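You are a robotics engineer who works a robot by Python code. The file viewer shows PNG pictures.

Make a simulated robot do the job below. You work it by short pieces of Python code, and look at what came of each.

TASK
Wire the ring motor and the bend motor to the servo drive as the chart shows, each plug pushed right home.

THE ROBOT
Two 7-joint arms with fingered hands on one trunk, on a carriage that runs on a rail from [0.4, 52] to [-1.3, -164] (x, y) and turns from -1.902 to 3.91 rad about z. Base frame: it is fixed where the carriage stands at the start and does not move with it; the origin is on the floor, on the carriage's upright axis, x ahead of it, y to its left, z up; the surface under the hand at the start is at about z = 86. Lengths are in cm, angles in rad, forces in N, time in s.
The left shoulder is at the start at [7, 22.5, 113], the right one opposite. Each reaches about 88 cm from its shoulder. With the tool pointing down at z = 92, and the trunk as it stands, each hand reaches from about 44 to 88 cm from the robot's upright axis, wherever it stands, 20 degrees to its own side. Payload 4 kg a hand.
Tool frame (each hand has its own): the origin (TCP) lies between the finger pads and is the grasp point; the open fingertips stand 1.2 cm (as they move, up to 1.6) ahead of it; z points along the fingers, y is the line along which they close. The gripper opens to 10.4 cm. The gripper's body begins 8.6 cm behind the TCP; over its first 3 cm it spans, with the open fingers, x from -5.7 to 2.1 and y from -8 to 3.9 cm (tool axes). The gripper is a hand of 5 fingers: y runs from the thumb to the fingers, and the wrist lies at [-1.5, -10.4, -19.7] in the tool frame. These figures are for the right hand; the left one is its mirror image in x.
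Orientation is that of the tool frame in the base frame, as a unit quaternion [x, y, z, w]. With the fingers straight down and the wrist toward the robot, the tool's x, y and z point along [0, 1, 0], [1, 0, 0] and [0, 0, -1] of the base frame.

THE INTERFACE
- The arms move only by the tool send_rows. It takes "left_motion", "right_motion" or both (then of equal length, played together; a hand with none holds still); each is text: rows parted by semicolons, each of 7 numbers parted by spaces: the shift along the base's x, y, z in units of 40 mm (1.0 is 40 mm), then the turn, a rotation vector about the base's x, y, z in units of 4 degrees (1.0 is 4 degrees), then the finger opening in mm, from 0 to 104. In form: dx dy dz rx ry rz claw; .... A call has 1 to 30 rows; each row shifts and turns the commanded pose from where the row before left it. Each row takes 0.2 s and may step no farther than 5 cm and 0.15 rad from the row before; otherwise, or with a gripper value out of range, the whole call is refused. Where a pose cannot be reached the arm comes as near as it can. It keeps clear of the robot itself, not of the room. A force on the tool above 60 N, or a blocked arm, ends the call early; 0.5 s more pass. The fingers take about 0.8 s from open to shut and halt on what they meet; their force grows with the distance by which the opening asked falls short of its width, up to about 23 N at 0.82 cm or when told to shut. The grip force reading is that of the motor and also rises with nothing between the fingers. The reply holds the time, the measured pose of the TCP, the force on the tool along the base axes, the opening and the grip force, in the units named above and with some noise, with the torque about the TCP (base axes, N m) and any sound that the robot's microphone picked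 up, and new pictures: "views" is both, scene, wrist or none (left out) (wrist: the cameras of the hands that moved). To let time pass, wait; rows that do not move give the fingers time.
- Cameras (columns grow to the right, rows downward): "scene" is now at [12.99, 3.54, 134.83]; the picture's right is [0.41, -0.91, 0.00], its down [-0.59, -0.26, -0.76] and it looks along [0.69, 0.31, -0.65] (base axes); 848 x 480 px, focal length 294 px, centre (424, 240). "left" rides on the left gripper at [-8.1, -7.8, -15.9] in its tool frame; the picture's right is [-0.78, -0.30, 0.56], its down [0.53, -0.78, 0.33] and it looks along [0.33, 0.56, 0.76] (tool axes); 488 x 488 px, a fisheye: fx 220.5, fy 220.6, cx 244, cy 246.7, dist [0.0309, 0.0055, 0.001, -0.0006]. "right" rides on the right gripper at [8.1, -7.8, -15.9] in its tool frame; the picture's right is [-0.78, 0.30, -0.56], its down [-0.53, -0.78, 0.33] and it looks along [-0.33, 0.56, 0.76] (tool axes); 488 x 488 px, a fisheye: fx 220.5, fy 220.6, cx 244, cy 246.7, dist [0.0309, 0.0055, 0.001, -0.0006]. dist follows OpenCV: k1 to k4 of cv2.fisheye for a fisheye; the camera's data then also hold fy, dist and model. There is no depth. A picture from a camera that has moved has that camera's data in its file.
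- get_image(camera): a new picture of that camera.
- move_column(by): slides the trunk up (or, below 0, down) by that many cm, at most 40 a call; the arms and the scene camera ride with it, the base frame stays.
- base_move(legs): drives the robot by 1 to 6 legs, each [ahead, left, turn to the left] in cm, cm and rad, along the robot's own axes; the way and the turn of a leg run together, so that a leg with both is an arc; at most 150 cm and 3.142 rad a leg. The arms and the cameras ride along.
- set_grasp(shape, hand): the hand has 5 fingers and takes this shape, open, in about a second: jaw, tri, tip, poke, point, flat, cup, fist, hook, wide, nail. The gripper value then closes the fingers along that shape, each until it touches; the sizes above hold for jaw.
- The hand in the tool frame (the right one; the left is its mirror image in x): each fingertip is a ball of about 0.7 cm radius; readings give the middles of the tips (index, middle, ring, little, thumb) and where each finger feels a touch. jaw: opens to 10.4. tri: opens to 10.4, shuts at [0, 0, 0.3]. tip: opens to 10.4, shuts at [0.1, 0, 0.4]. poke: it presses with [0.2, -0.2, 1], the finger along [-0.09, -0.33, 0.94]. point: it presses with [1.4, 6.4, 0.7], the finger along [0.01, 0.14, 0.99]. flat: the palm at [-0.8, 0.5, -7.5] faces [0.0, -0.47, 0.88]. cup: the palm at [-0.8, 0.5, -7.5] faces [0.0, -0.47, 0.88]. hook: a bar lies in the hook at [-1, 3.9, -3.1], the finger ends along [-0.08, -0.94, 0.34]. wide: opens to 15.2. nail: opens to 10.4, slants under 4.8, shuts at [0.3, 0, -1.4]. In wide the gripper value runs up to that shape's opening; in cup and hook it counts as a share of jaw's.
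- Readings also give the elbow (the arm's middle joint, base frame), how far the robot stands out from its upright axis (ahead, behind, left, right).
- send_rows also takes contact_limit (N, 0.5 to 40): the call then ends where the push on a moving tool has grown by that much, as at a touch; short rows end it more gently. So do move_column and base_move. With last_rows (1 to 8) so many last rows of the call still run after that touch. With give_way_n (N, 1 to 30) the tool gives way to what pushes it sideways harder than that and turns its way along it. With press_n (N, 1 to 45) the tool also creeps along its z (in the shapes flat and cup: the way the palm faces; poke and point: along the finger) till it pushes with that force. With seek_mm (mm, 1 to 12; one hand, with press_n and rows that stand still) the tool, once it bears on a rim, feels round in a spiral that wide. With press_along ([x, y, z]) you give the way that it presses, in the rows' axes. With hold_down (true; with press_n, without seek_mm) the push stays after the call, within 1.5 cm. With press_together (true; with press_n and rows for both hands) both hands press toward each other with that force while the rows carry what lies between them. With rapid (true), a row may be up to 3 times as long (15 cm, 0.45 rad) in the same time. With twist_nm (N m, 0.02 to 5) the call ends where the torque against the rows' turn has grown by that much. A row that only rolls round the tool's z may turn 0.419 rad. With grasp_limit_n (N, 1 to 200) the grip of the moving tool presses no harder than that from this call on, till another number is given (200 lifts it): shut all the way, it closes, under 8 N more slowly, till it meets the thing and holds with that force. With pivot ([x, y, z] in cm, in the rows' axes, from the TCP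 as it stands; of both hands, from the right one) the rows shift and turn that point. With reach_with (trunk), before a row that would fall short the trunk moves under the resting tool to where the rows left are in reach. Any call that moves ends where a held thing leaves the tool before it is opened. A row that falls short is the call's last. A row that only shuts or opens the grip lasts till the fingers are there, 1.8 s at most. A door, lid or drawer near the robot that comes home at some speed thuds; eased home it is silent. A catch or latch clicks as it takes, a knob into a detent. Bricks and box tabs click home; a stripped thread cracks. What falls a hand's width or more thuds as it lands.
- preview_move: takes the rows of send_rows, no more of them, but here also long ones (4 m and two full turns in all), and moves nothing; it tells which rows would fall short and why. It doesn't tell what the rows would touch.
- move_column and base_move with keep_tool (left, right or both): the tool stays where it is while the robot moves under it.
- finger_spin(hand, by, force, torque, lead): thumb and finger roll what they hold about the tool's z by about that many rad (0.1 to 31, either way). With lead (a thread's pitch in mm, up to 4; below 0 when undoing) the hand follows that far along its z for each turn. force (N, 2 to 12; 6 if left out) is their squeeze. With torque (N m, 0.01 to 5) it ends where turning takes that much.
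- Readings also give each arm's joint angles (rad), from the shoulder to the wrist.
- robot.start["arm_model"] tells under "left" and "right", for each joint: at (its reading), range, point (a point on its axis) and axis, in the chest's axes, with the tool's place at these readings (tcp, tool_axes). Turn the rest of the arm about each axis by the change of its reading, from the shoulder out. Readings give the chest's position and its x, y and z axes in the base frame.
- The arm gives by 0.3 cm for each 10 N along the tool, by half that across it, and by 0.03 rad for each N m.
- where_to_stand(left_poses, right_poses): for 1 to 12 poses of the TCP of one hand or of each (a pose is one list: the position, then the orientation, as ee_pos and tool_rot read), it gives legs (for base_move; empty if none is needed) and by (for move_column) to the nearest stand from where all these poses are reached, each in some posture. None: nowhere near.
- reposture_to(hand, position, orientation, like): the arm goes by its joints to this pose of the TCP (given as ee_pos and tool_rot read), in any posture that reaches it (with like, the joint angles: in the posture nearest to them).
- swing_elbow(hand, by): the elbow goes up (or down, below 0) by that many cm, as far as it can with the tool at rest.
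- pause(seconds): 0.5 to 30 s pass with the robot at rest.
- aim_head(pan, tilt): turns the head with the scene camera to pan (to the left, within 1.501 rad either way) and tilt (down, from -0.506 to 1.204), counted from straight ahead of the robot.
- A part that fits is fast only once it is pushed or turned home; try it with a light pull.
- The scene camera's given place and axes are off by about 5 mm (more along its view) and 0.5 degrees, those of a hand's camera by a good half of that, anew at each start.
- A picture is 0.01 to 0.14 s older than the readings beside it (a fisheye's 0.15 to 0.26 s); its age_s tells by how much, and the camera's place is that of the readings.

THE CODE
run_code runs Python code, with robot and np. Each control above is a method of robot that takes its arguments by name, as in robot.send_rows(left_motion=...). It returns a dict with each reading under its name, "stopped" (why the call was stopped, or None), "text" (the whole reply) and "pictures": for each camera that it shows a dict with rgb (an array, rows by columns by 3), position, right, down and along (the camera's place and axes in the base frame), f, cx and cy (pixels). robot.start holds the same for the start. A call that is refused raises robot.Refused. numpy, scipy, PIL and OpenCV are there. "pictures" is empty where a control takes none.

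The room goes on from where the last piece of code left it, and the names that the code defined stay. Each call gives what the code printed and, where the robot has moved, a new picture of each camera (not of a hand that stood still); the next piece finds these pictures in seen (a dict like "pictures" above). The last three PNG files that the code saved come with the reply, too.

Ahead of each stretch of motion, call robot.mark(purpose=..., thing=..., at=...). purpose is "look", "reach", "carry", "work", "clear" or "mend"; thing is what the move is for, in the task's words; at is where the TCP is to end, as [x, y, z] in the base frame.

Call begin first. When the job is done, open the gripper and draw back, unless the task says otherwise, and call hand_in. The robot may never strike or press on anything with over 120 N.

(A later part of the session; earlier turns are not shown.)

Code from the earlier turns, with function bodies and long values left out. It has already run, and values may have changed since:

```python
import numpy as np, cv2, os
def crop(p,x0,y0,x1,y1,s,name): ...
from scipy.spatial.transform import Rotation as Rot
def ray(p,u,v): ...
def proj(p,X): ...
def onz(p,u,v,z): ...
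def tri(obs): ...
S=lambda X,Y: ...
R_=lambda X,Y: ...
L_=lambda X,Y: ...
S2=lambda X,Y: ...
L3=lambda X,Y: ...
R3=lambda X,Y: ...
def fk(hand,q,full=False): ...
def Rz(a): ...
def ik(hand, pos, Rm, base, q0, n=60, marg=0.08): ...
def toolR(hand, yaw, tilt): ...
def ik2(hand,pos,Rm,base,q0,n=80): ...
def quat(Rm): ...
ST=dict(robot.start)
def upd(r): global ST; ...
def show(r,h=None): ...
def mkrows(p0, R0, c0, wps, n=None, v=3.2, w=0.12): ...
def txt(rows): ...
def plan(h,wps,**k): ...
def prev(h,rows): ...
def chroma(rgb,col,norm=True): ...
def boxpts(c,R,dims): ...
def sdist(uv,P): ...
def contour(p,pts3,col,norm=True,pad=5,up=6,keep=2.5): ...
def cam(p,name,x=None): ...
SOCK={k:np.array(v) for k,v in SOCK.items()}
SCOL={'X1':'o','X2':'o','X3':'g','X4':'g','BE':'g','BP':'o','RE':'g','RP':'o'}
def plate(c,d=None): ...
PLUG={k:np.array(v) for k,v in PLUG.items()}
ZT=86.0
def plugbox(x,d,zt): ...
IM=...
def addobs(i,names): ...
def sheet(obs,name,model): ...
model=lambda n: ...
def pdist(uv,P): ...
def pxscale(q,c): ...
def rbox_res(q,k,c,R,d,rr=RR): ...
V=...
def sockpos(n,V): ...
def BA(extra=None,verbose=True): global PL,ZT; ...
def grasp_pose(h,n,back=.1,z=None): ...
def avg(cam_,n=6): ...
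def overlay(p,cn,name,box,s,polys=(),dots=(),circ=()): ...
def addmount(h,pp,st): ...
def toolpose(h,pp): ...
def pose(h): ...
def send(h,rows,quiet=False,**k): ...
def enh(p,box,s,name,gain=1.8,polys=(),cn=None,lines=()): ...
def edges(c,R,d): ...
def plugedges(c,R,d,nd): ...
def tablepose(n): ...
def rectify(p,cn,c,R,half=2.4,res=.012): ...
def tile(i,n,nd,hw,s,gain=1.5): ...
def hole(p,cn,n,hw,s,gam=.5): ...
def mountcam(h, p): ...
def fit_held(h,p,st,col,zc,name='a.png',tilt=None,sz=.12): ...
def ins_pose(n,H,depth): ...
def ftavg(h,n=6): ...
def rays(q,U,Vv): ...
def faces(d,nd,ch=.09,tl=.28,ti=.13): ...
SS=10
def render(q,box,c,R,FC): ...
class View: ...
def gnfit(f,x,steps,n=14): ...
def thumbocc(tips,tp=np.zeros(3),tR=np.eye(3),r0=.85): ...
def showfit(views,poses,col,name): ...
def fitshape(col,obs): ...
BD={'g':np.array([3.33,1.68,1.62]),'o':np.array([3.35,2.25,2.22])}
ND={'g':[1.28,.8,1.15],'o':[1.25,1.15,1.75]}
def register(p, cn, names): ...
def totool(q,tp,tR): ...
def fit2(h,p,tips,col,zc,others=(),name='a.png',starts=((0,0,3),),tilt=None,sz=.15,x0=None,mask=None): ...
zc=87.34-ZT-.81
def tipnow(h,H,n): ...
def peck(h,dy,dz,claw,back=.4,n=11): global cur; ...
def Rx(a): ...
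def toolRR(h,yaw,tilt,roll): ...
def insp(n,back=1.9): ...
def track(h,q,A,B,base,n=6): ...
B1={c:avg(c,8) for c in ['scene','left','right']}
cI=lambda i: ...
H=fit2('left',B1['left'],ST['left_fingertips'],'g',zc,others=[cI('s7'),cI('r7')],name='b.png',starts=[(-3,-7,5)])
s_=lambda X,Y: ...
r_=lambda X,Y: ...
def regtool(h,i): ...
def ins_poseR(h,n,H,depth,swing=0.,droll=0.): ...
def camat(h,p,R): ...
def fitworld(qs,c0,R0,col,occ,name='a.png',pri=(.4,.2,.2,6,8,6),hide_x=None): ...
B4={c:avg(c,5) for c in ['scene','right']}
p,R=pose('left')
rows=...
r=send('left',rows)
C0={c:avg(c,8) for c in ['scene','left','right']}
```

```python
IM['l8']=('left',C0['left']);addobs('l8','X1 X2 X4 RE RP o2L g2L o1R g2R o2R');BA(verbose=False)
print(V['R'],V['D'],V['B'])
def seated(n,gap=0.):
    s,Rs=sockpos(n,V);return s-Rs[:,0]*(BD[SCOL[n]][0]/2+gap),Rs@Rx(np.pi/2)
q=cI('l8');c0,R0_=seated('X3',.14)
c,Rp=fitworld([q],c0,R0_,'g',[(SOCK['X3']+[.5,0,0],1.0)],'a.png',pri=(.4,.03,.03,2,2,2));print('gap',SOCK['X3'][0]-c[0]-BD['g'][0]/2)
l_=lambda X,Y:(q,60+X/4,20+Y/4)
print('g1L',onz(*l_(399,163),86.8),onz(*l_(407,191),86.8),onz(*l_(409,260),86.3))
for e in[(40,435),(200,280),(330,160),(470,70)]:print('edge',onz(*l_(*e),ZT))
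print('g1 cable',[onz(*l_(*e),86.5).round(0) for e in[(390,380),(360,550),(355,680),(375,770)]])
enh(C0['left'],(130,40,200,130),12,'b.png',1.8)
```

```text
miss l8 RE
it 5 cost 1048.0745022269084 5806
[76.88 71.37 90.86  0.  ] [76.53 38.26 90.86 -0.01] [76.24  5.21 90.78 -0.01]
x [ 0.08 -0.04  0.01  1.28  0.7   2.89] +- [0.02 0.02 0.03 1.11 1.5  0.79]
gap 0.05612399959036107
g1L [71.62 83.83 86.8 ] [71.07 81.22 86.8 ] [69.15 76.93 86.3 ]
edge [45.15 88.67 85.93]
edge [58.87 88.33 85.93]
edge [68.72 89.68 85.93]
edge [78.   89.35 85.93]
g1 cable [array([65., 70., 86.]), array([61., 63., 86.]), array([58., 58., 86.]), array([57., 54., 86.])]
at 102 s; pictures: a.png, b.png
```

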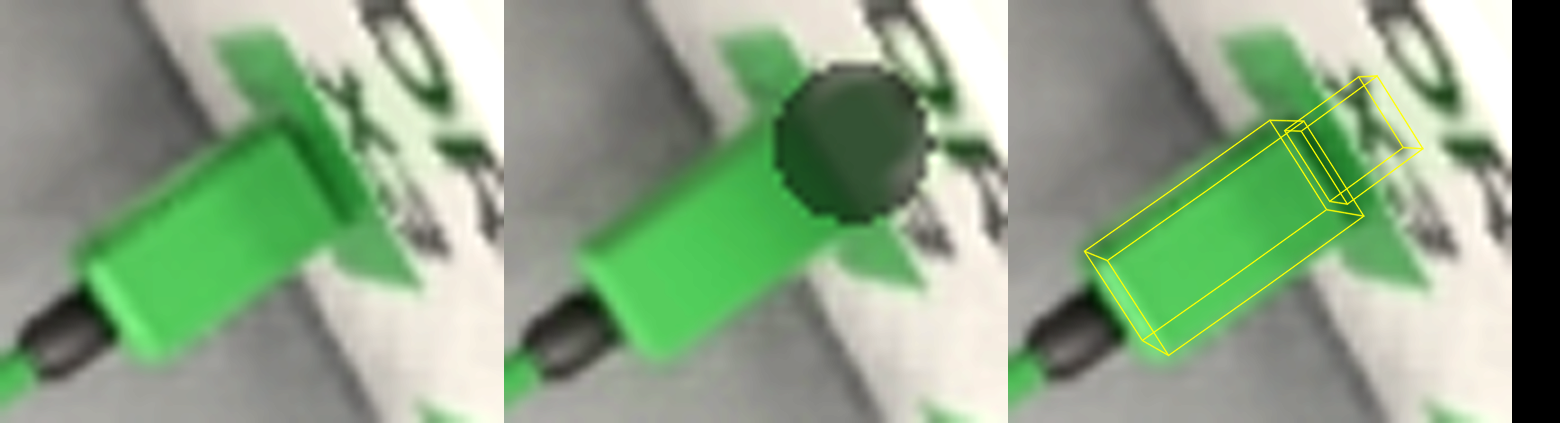

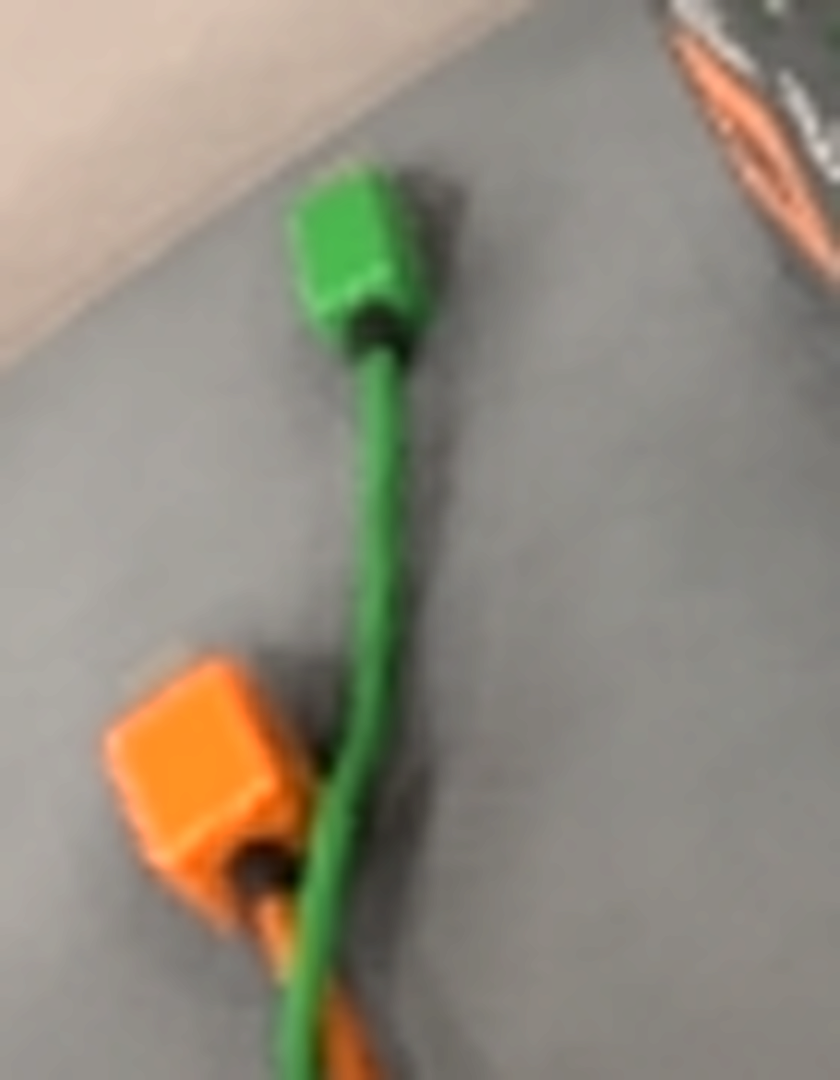

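```python
def gpose(h,x,tilt,back=.15,dz=0.):
    nv=np.array([np.cos(x[2]),np.sin(x[2]),0]);t=tilt
    dep=max(.42*np.cos(t)+1.13*np.sin(t)+.84,.06*np.cos(t)+2.75*np.sin(t)+.8)
    return np.array([x[0],x[1],85.9+dep+.1+dz])-back*nv,toolR(h,x[2],tilt)
TH=np.radians(15)
gp,gR=gpose('left',PLUG['o1R'],TH);print(gp)
robot.mark(purpose='reach',thing='right plug of the rear orange lead',at=gp.tolist())
rows=plan('left',[([60,22,98],toolRR('left',-.9,TH,np.radians(8)),42),(gp+[0,.6,5],gR,42),(gp+[0,0,1.2],gR,42)],v=2.8,w=.13)
prev('left',rows)
r=send('left',rows)
C1={c:avg(c,6) for c in ['scene','left']}
crop(C1['left'],170,190,330,350,6,'a.png');crop(C1['scene'],140,200,320,340,8,'b.png')
```

```text
[55.73  8.32 87.57]
17 rows: every row is in reach
left fingertips at the last pose, as now bent (base frame): [[58.4, 7.3, 88.6], [58.5, 8.9, 88.1], [58.7, 10.6, 88.1], [59.1, 12.4, 88.9], [52.9, 8.4, 88.5]]
t 105.5 stopped: None | base [0.11, 19.85, -0.331] chest [0.15, 20.38, 121.66]
left pos [55.81, 8.36, 88.73] rot [0.735, 0.666, -0.098, 0.085] F [-0.6, 0.5, 0.1] T [-0.04, 0.03, -0.03] w 3.94 g 0.1
   q [0.965, 0.579, -1.271, 1.876, 0.466, -1.349, 1.552] elb [42.92, 47.68, 105.2] tips [[-0.6, 2.81, 0.41], [1.09, 2.81, 0.37], [2.72, 2.82, -0.03], [4.24, 2.98, -1.21], [0.01, -2.92, 0.27]]
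   extra {"left joints allow a turn about the tool's z of": [1.047, -1.745]}
   fine [55.82  8.36 88.73]
at 106 s; pictures: scene, left, a.png, b.png
```

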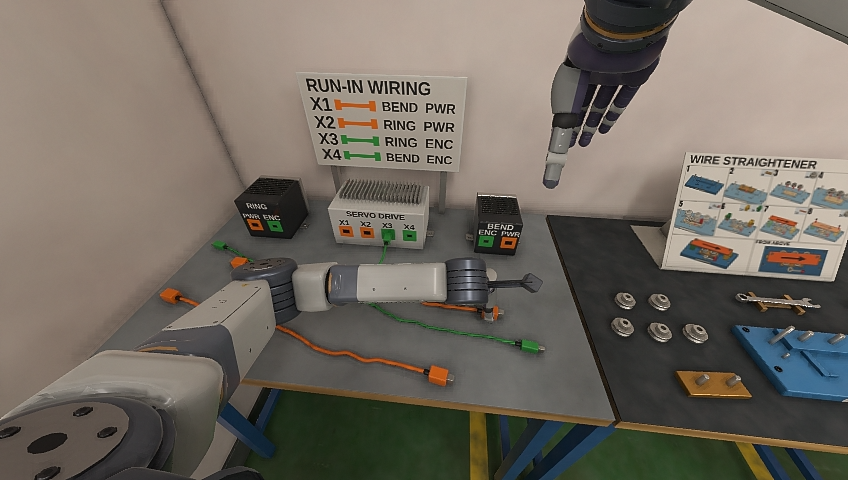

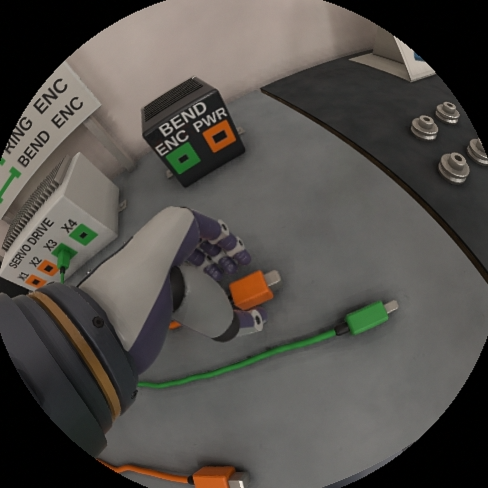

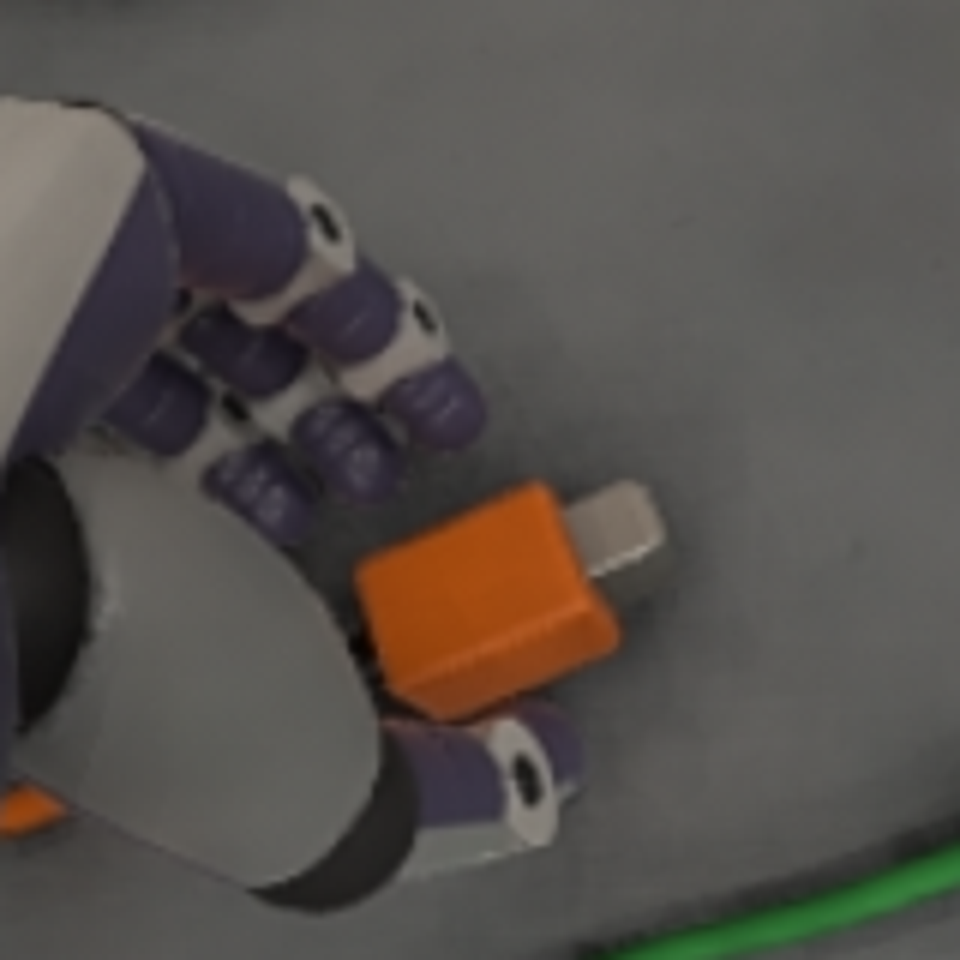

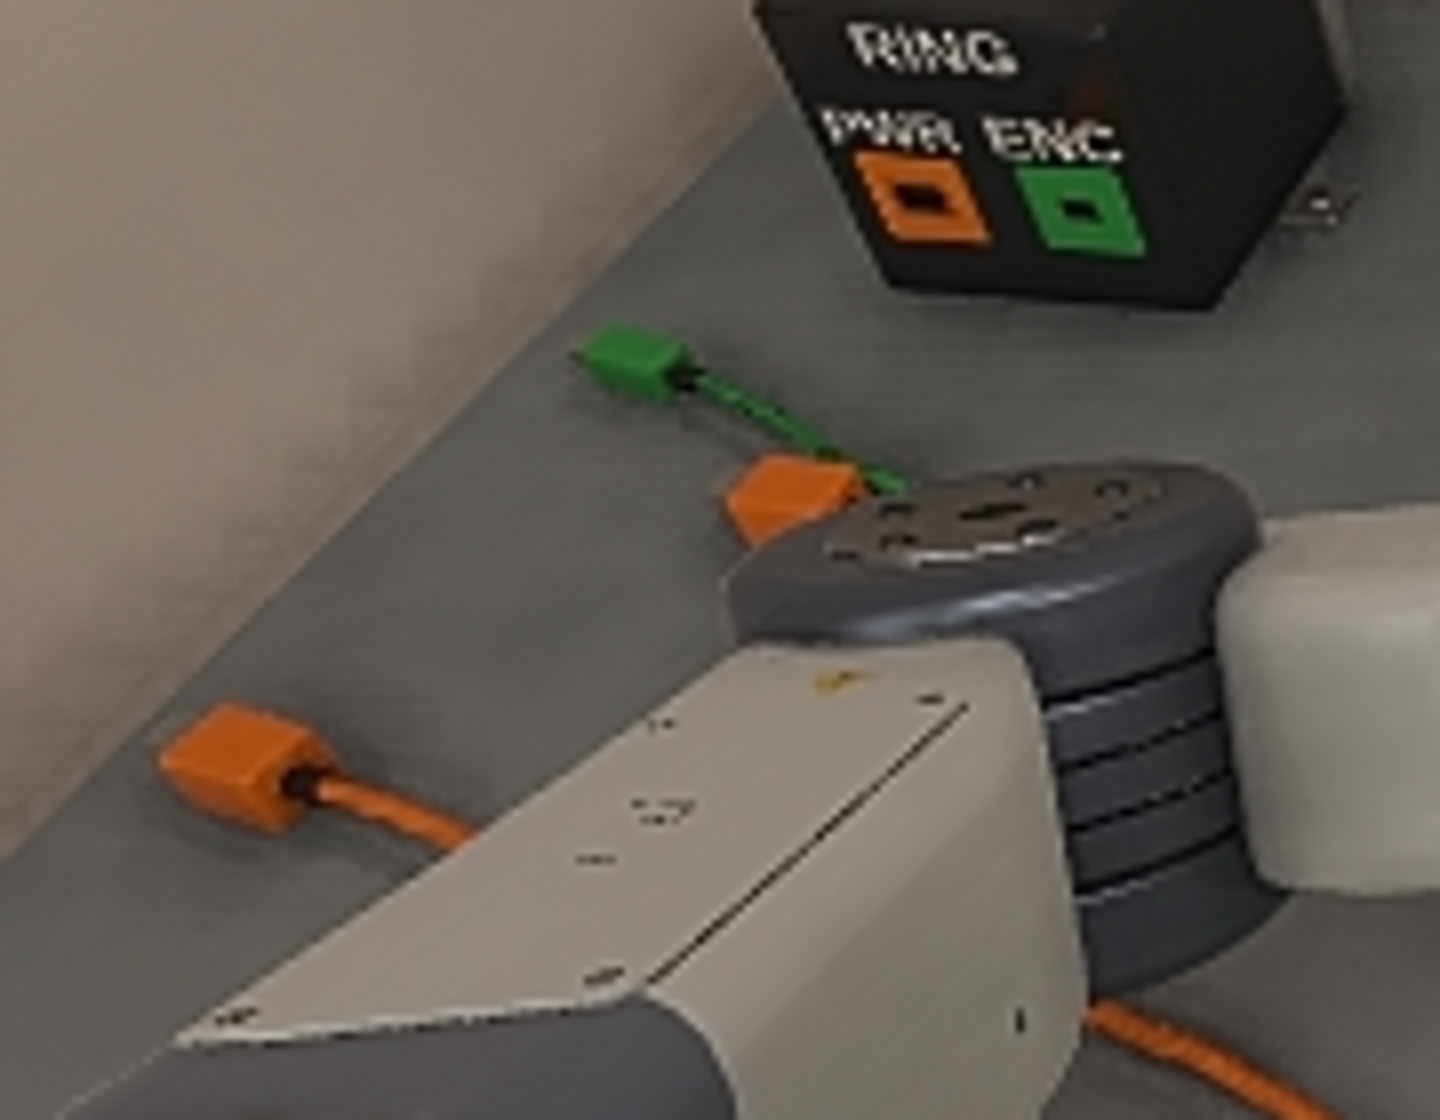

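```python
IM['l9']=('left',C1['left']);addobs('l9','BE BP X4 g2R o1R')
IM['s9']=('scene',C1['scene']);addobs('s9','RP RE X1 X2 X4 BE BP g2R o2R o2L')
p,R=pose('left');p=(p+ST['left_ee_pos'])/2;d=gp-p
r=send('left',[np.r_[d*.45/4,0,0,0,40],np.r_[d*.4/4,0,0,0,36],np.r_[d*.15/4,0,0,0,30],[0,0,0,0,0,0,20],[0,0,0,0,0,0,11],[0,0,0,0,0,0,11]])
zg=(r['left_ee_pos'][2]+pose('left')[0][2])/2
assert r['left_grip_force']>15
robot.mark(purpose='carry',thing='orange plug to BEND PWR, nose flat',at=[74.4,2.8,91])
p,R=pose('left')
rows=plan('left',[(p+[.3,0,2.5],toolRR('left',-1.6,TH,np.radians(4)),11),([61,5,93],toolRR('left',-.8,TH,np.radians(45)),11),([67,2.9,91.8],toolRR('left',-.01,TH,np.radians(86)),11)],v=2.2,w=.125)
prev('left',rows)
r=send('left',rows)
C2={c:avg(c,8) for c in ['scene','left','right']}
```

```text
t 107.4 stopped: None | base [0.11, 19.85, -0.331] chest [0.16, 20.38, 121.66]
left pos [55.57, 8.24, 87.76] rot [0.734, 0.667, -0.098, 0.087] F [0.3, -0.4, 0.4] T [0.0, 0.0, -0.01] w 1.99 g 22.6
   q [0.948, 0.578, -1.276, 1.864, 0.445, -1.332, 1.557] elb [42.29, 47.54, 104.84] tips [[-0.65, 1.85, 0.38], [1.17, 1.85, 0.45], [2.77, 1.31, 0.01], [4.22, 1.49, -1.23], [-0.05, -1.52, 0.15]]
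   extra {'left_mean force': [-0.35, 0.23, 0.15], 'left_touch': [[-0.63, 1.44, 0.36], [1.12, 1.41, 0.42], None, None, [0.0, -0.95, 0.24]], 'right_mean force': [0.15, -0.17, -0.17], "left joints allow a turn about the tool's z of": [1.047, -1.745]}
   fine [55.72  8.38 87.74]
21 rows: every row is in reach
left fingertips at the last pose, as now bent (base frame): [[67.6, 2.6, 89.9], [66.0, 2.2, 89.9], [64.3, 2.1, 90.4], [62.6, 2.9, 90.2], [67.0, 2.4, 93.2]]
t 112.1 stopped: None | base [0.11, 19.85, -0.331] chest [0.18, 20.23, 121.91]
left pos [67.01, 2.74, 91.75] rot [-0.084, 0.727, -0.675, 0.092] F [-1.0, 0.5, -0.3] T [0.03, 0.01, -0.05] w 1.95 g 23.4
   q [0.661, 0.325, -0.546, 1.379, 1.028, -1.08, 2.527] elb [37.39, 41.69, 97.24] tips [[-0.65, 1.85, 0.38], [1.17, 1.85, 0.45], [2.77, 1.31, 0.01], [4.22, 1.49, -1.23], [-0.05, -1.52, 0.15]]
   extra {'left_touch': [[-0.55, 1.4, 0.39], [1.18, 1.42, 0.2], None, None, [-0.05, -1.02, 0.17]], "left joints allow a turn about the tool's z of": [3.316, -1.571]}
   fine [67.    2.68 91.7 ]
at 112 s; pictures: scene, left
```

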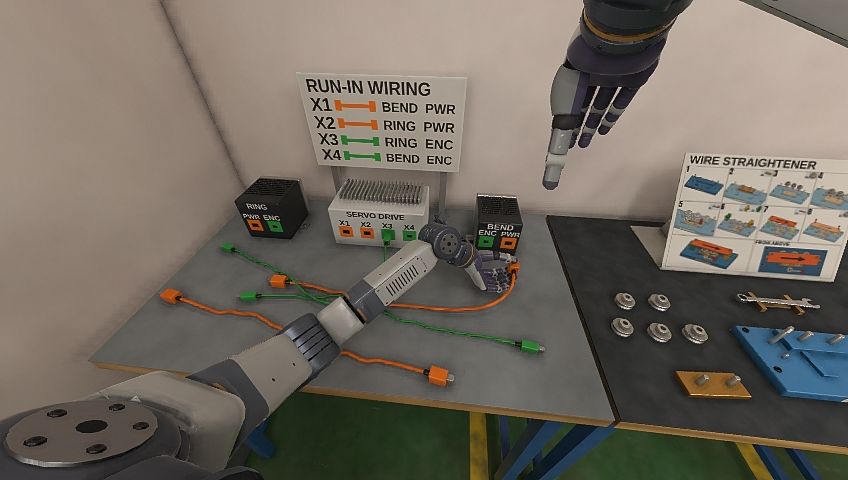

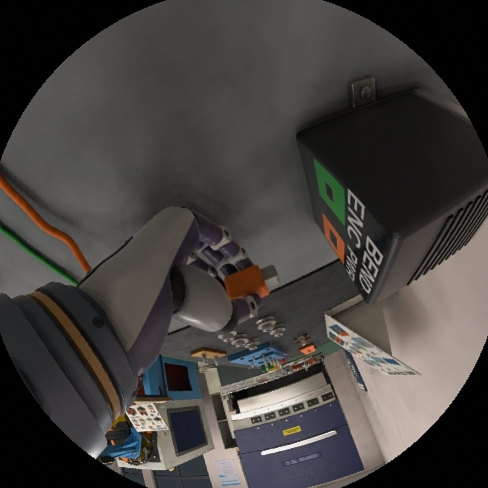

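```python
def faces(d,nd,ch=.13,tl=.28,ti=.13,sr=.42):
    L,W,Hh=np.array(d)/2
    def ring(x,w,h):return np.array([[x,w,h],[x,-w,h],[x,-w,-h],[x,w,-h]])
    def ring8(x,w,h,c):return np.array([[x,w-c,h],[x,-w+c,h],[x,-w,h-c],[x,-w,-h+c],[x,-w+c,-h],[x,w-c,-h],[x,w,-h+c],[x,w,h-c]])
    body=[ring8(-L,W-ch,Hh-ch,ch*.4),ring8(-L+ch,W,Hh,ch),ring8(L-ch,W,Hh,ch),ring8(L,W-ch,Hh-ch,ch*.4)]
    w,h=nd[1]/2,nd[2]/2
    nose=[ring(L,w,h),ring(L+nd[0]-tl,w,h),ring(L+nd[0],w-ti,h-ti)]
    Fb=[(body[0][::-1],{'rear':1}),(body[3],{'front':1})];nm=['top',None,'ny',None,'bot',None,'py',None]
    for s in range(3):
        for i in range(8):
            j=(i+1)%8;lab={nm[i]:1} if nm[i] else {nm[i-1]:.5,nm[j]:.5}
            if s!=1: lab={**{k:v*.5 for k,v in lab.items()},('rear' if s==0 else 'front'):.5}
            if s==1 and not nm[i]:lab['e%d'%i]=.4
            if s==0 and nm[i]:lab['e%d'%i]=.6
            Fb.append((np.array([body[s][i],body[s][j],body[s+1][j],body[s+1][i]]),lab))
    Fn=[(nose[2],{'ntip':1})]
    for s in range(2):
        for i,n_ in enumerate(['ntop','nny','nbot','npy']):
            j=(i+1)%4;Fn.append((np.array([nose[s][i],nose[s][j],nose[s+1][j],nose[s+1][i]]),{n_+('c' if s else ''):1}))
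    a=ring8(-L,sr,sr,sr*.58);b=ring8(-L-1.05,sr,sr,sr*.58)
    Fs_=[(b,{'sr':1})]+[(np.array([a[i],a[(i+1)%8],b[(i+1)%8],b[i]]),{'sr':1}) for i in range(8)]
    out=[]
    for Fs,cen in((Fs_,np.array([-L-.5,0,0])),(Fb,np.zeros(3)),(Fn,np.array([L+nd[0]/2,0,0]))):
        o=[]
        for P,lab in Fs:
            n=np.cross(P[1]-P[0],P[2]-P[1]);n/=np.linalg.norm(n)
            if n@(P.mean(0)-cen)<0:n=-n
            o.append((P,n,lab))
        out.append(o)
    return out
LAB=['top','ny','py','bot','front','rear','ntop','nny','npy','nbot','ntip','ntopc','nnyc','npyc','nbotc','sr']+['e%d'%i for i in range(8)];NL=16
def render(q,box,c,R,FC):
    x0,y0,x1,y1=box;img=np.zeros(((y1-y0)*SS,(x1-x0)*SS),np.uint8);o=R.T@(q['position']-c);labs=[{}];L=FC[1][1][0][0,0]
    order=[0,1,2] if o[0]>L else ([2,1,0] if o[0]<-L else [0,2,1])
    for part in [FC[i] for i in order]:
        vis=[f for f in part if f[1]@(o-f[0][0])>0]
        UV=proj(q,np.vstack([f[0] for f in vis])@R.T+c);UV=(((UV-[x0,y0])*SS-.5)*16).round().astype(np.int32);j=0
        for P,n,lab in vis:
            labs.append(lab);cv2.fillConvexPoly(img,UV[j:j+len(P)],len(labs)-1,8,4);j+=len(P)
    Wt=np.array([[l.get(k,0) for k in LAB] for l in labs],np.float32)
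    h,w=y1-y0,x1-x0;cell=(np.arange(h*SS)[:,None]//SS)*w+(np.arange(w*SS)[None]//SS)
    cnt=np.bincount((cell*len(labs)+img).ravel(),minlength=h*w*len(labs)).reshape(h*w,len(labs))
    return (cnt@Wt/SS**2).reshape(h,w,len(LAB)).astype(np.float32)
def _setbg(s,c,R):
    cov=render(s.q,s.box,c,R,s.FC)[...,:NL].sum(2);m=cv2.dilate((cov>.05).astype(np.uint8),np.ones((3,3),np.uint8))
    s.bg=cv2.inpaint(s.ycc.astype(np.uint8),np.maximum(m,s.occ.astype(np.uint8)),2,cv2.INPAINT_NS).astype(np.float32)
    s.m=(cv2.dilate(m,np.ones((5,5),np.uint8))>0)&~s.occ
    u=proj(s.q,c-R[:,0]*3.1);s.m&=np.hypot(s.X-u[0],s.Y-u[1])>.6*pxscale(s.q,c)
    u0=proj(s.q,c);ax=proj(s.q,c+R[:,0])-u0;s.t=((s.X-u0[0])*ax[0]+(s.Y-u0[1])*ax[1])/(ax@ax)
def _res(s,c,R,show=False):
    C=render(s.q,s.box,c,R,s.FC);out=[];syn=s.ycc.copy();t=s.t[...,None].astype(np.float32)
    g=min(1.,(pxscale(s.q,c)/11)**2)
    Bs=np.concatenate([C,C[...,:4]*t*.4*g,C[...,:4]*(t*t-1)*.15*g,C[...,6:10]*(t-2.3)*g],2)
    for ch,sg,sd in((0,s.sy,4.),(1,s.sc,2.5),(2,s.sc,2.5)):
        if ch<2:B=cv2.GaussianBlur(Bs,(0,0),sg);cov=B[...,:NL].sum(2);A=B[s.m]
        mean=s.ycc[...,ch][s.m].mean();bgp=(1-cov)*s.bg[...,ch]+cov*mean
        y=(s.ycc[...,ch]-bgp)[s.m];w=np.linalg.solve(A.T@A+.02*np.eye(A.shape[1]),A.T@y)
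        r=(y-A@w)/sd;out.append(np.sign(r)*np.sqrt(np.log1p(r*r)))
        if show:syn[...,ch]=bgp+B@w
    if show:return cv2.cvtColor(np.clip(syn,0,255).astype(np.uint8),cv2.COLOR_YCrCb2RGB)
    return np.concatenate(out)*.35*s.wt
View.setbg=_setbg;View.res=_res
FCS={'g':faces(BD['g'],ND['g'],sr=.38),'o':faces(BD['o'],ND['o'],sr=.45)}
tips7=[[-0.73,1.43,0.48],[1.14,1.42,0.27],[2.67,0.75,-0.01],[4.28,1.11,-1.19],[-0.1,-1.28,0.24]]
print('recheck green');fit2('left',B1['left'],tips7,'g',zc,others=[cI('s7'),cI('r7')],name='c.png',starts=[(-3,-7,5)])
IM['l10']=('left',C2['left']);addobs('l10','BE BP')
IM['s10']=('scene',C2['scene']);addobs('s10','RP RE X1 X2 BE BP g2R o2R')
IM['r10']=('right',C2['right']);addobs('r10','X1 X2 BE BP g2R')
BA(verbose=False);print(V['B'],V['D'],V['R'],V['nl10'],V['left'])
zc_o=zg-85.93-1.11;print(zc_o)
fit2('left',C2['left'],ST['left_fingertips'],'o',zc_o,name=None,starts=[(-4,0,0)],tilt=TH)
H=fit2('left',C2['left'],ST['left_fingertips'],'o',zc_o,others=[cI('s10'),cI('r10')],name='b.png',starts=[(-4,0,0)],tilt=TH)
```

```text
recheck green
x [-0.07  0.08 -0.08 -5.11 -8.93  6.  ] +- [0.01 0.01 0.02 0.95 0.63 0.57] cost 107.0 centre [ 0.13  0.16 -0.74] tip [ 3.03  0.48 -0.3 ]
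it 3 cost 1213.70606764653 7138
[76.25  5.2  90.87 -0.01] [76.56 38.26 90.9  -0.01] [76.88 71.37 90.91  0.  ] [-0.03 -0.06 -0.01  0.03 -0.02 -0.01] [ 0.21 -0.13 -0.25 -0.12  0.05  0.15]
0.711855035386818
x [ 0.01  0.04  0.19 -3.5   5.08 -0.1 ] +- [0.01 0.02 0.04 0.57 0.65 0.43] cost 167.9 centre [ 0.21  0.2  -0.53] tip [ 3.12  0.19 -0.78]
x [ 0.    0.06  0.16 -3.52  4.8  -0.55] +- [0.01 0.01 0.02 0.54 0.49 0.38] cost 247.6 centre [ 0.2   0.23 -0.56] tip [ 3.12  0.19 -0.8 ]
at 112 s; pictures: c.png, b.png
```

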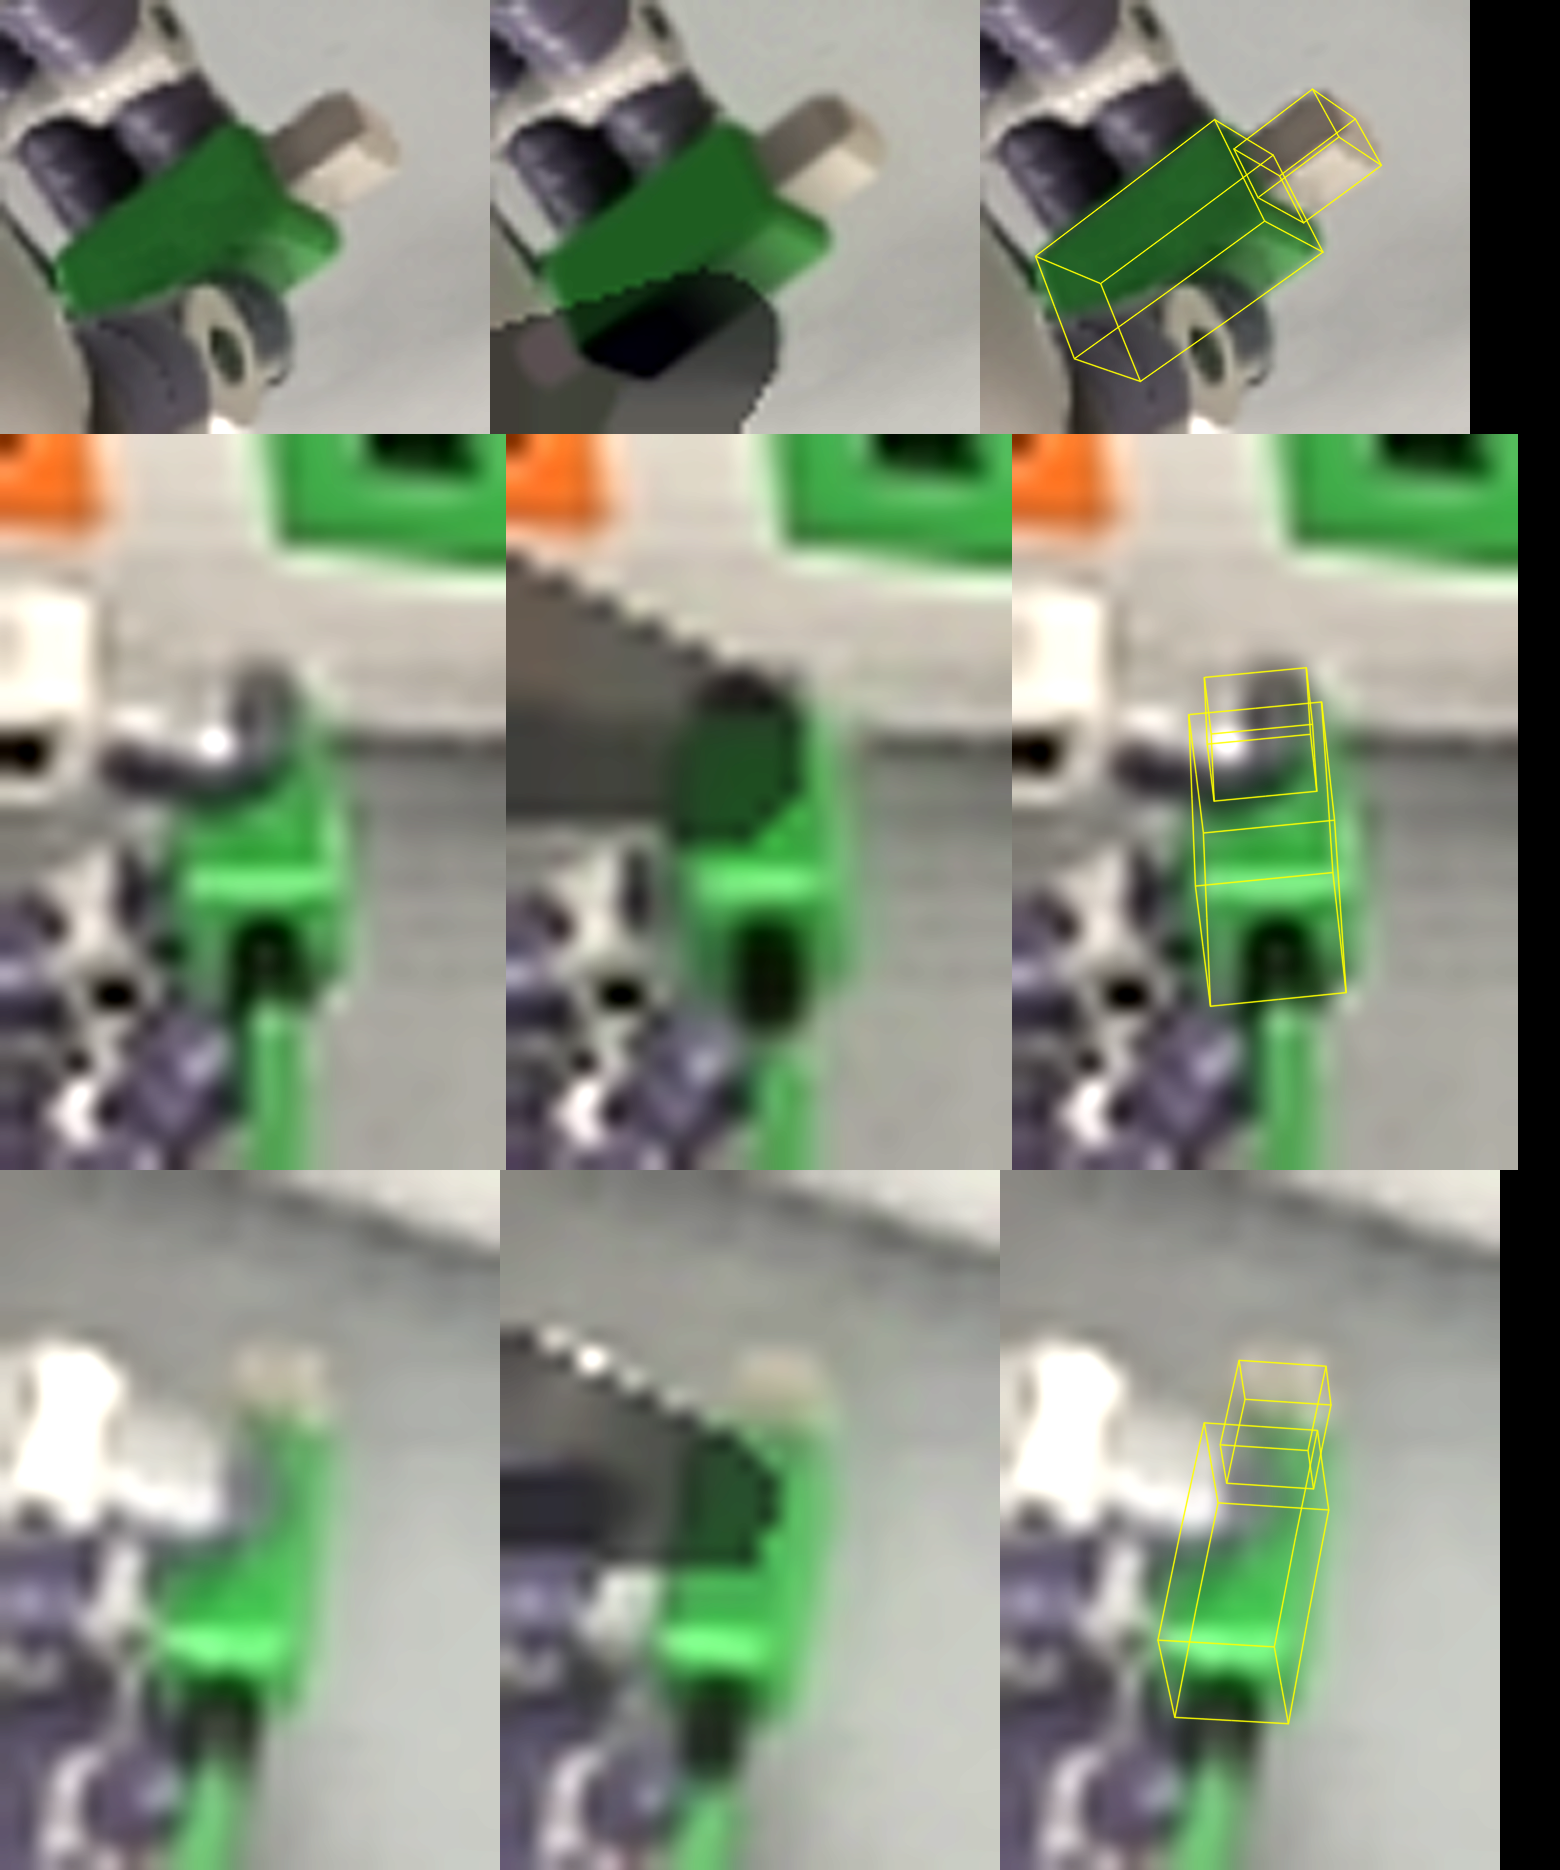

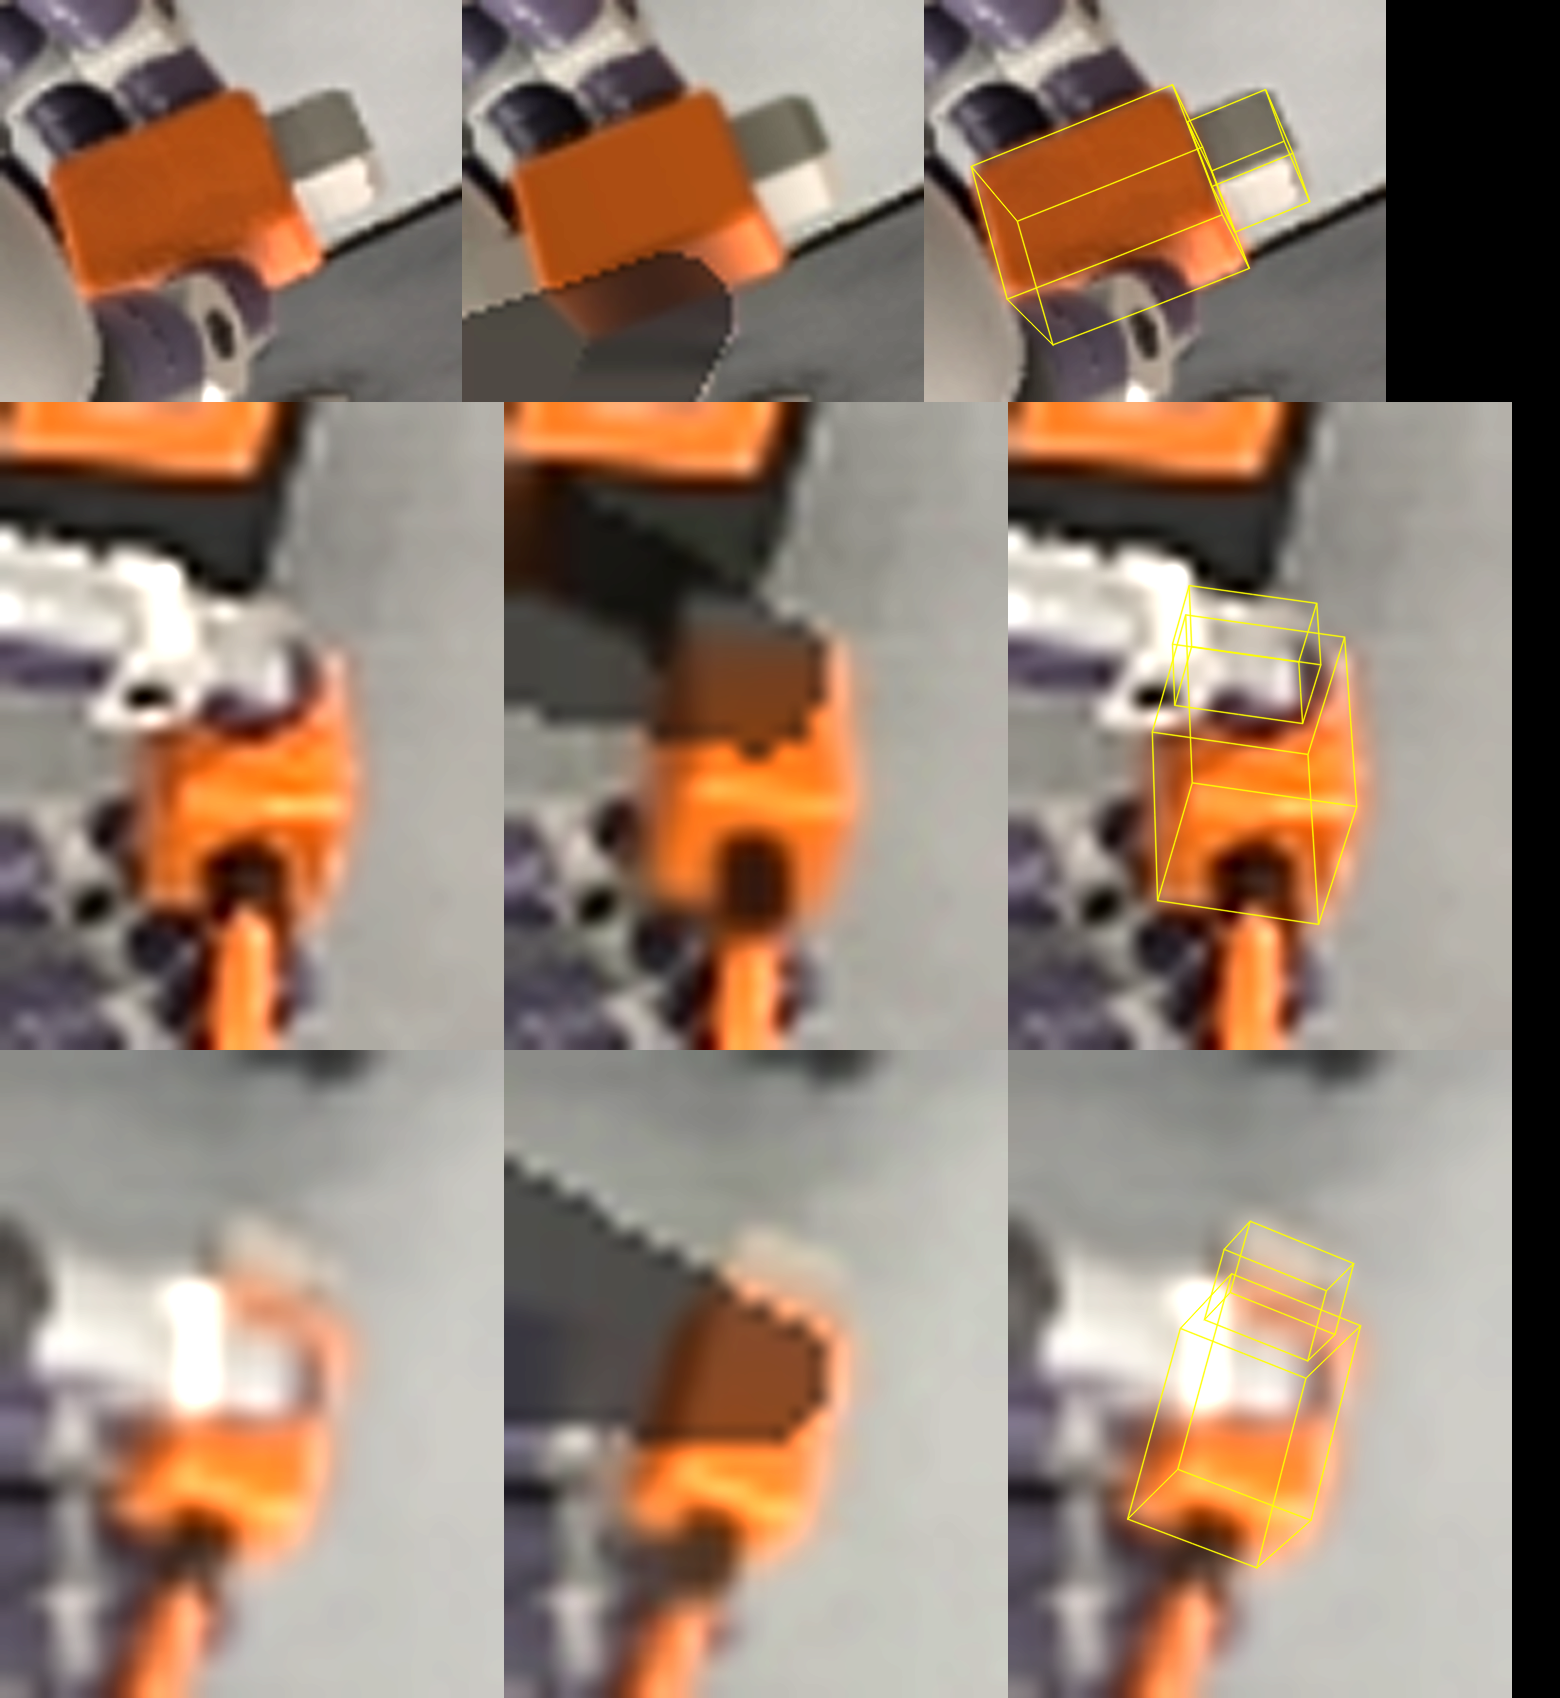

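```python
ZB=np.array([0,0,-.06])
def allcams(): return {c:avg(c,6) for c in ['scene','left','right']}
def refit(h,col,zc_,tilt,H,names,name='a.png',A=None):
    A=A or allcams();oth=[]
    for cn in('scene','left','right'):
        if cn!=h and names.get(cn): oth.append(register(A[cn],cn,names[cn].split())[0])
    R0=toolR(h,0,tilt).T;tips=np.array(ST[h+'_fingertips']);yc=((tips[0,1]+tips[1,1])/2+tips[4,1])/2;c0=R0@np.array([.2,0,-zc_])+[0,yc,0]
    x0=np.r_[R0.T@(H[0]-c0),np.degrees(Rot.from_matrix(R0.T@H[1]).as_rotvec())]
    return fit2(h,A[h],tips,col,zc_,others=oth,name=name,starts=[x0],tilt=tilt),A
p,R=regtool('left','l10')
p1,R1=ins_poseR('left','BP',H,-3.2);p2,R2=ins_poseR('left','BP',H,-1.2);print(p2,camat('left',p2,R2))
rows=mkrows(p,R,11,[(p1+ZB+[0,0,.1],R1,11),(p2+ZB,R2,11)],v=1.3,w=.07)
r=send('left',rows);print(tipnow('left',H,'BP'))
H,C3=refit('left','o',zc_o,TH,H,{'scene':'X1 X2 RP RE','right':'X1 X2'});print(tipnow('left',H,'BP'))
crop(C3['left'],200,200,340,340,7,'b.png')
```

```text
[71.86  2.75 91.13] [74.36 19.92 99.97]
t 113.7 stopped: None | base [0.11, 19.85, -0.331] chest [0.14, 20.24, 121.92]
left pos [71.87, 2.74, 91.18] rot [-0.12, 0.719, -0.675, 0.118] F [-0.2, 0.2, 3.0] T [0.11, 0.07, -0.04] w 1.93 g 23.3
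   q [0.737, 0.267, -0.52, 1.19, 1.016, -1.023, 2.496] elb [38.7, 39.33, 98.78] tips [[-0.72, 1.78, 0.46], [1.07, 1.81, 0.29], [2.77, 1.31, 0.01], [4.22, 1.49, -1.23], [-0.05, -1.52, 0.15]]
   extra {'left_touch': [[-0.62, 1.32, 0.48], [1.13, 1.42, 0.32], None, None, [0.0, -0.93, 0.22]], "left joints allow a turn about the tool's z of": [2.793, -1.047]}
   fine [71.75  2.73 91.18]
(array([-1.31, -0.01,  0.05]), array([-90.06,   0.07,  -0.44]))
x [ 0.03  0.1   0.12 -2.84  3.3  -2.12] +- [0.01 0.01 0.02 0.6  0.42 0.31] cost 270.2 centre [ 0.23  0.23 -0.6 ] tip [ 3.15  0.12 -0.76]
(array([-1.28,  0.03,  0.11]), array([-89.3 ,  -1.53,   1.  ]))
at 114 s; pictures: scene, left, a.png, b.png
```

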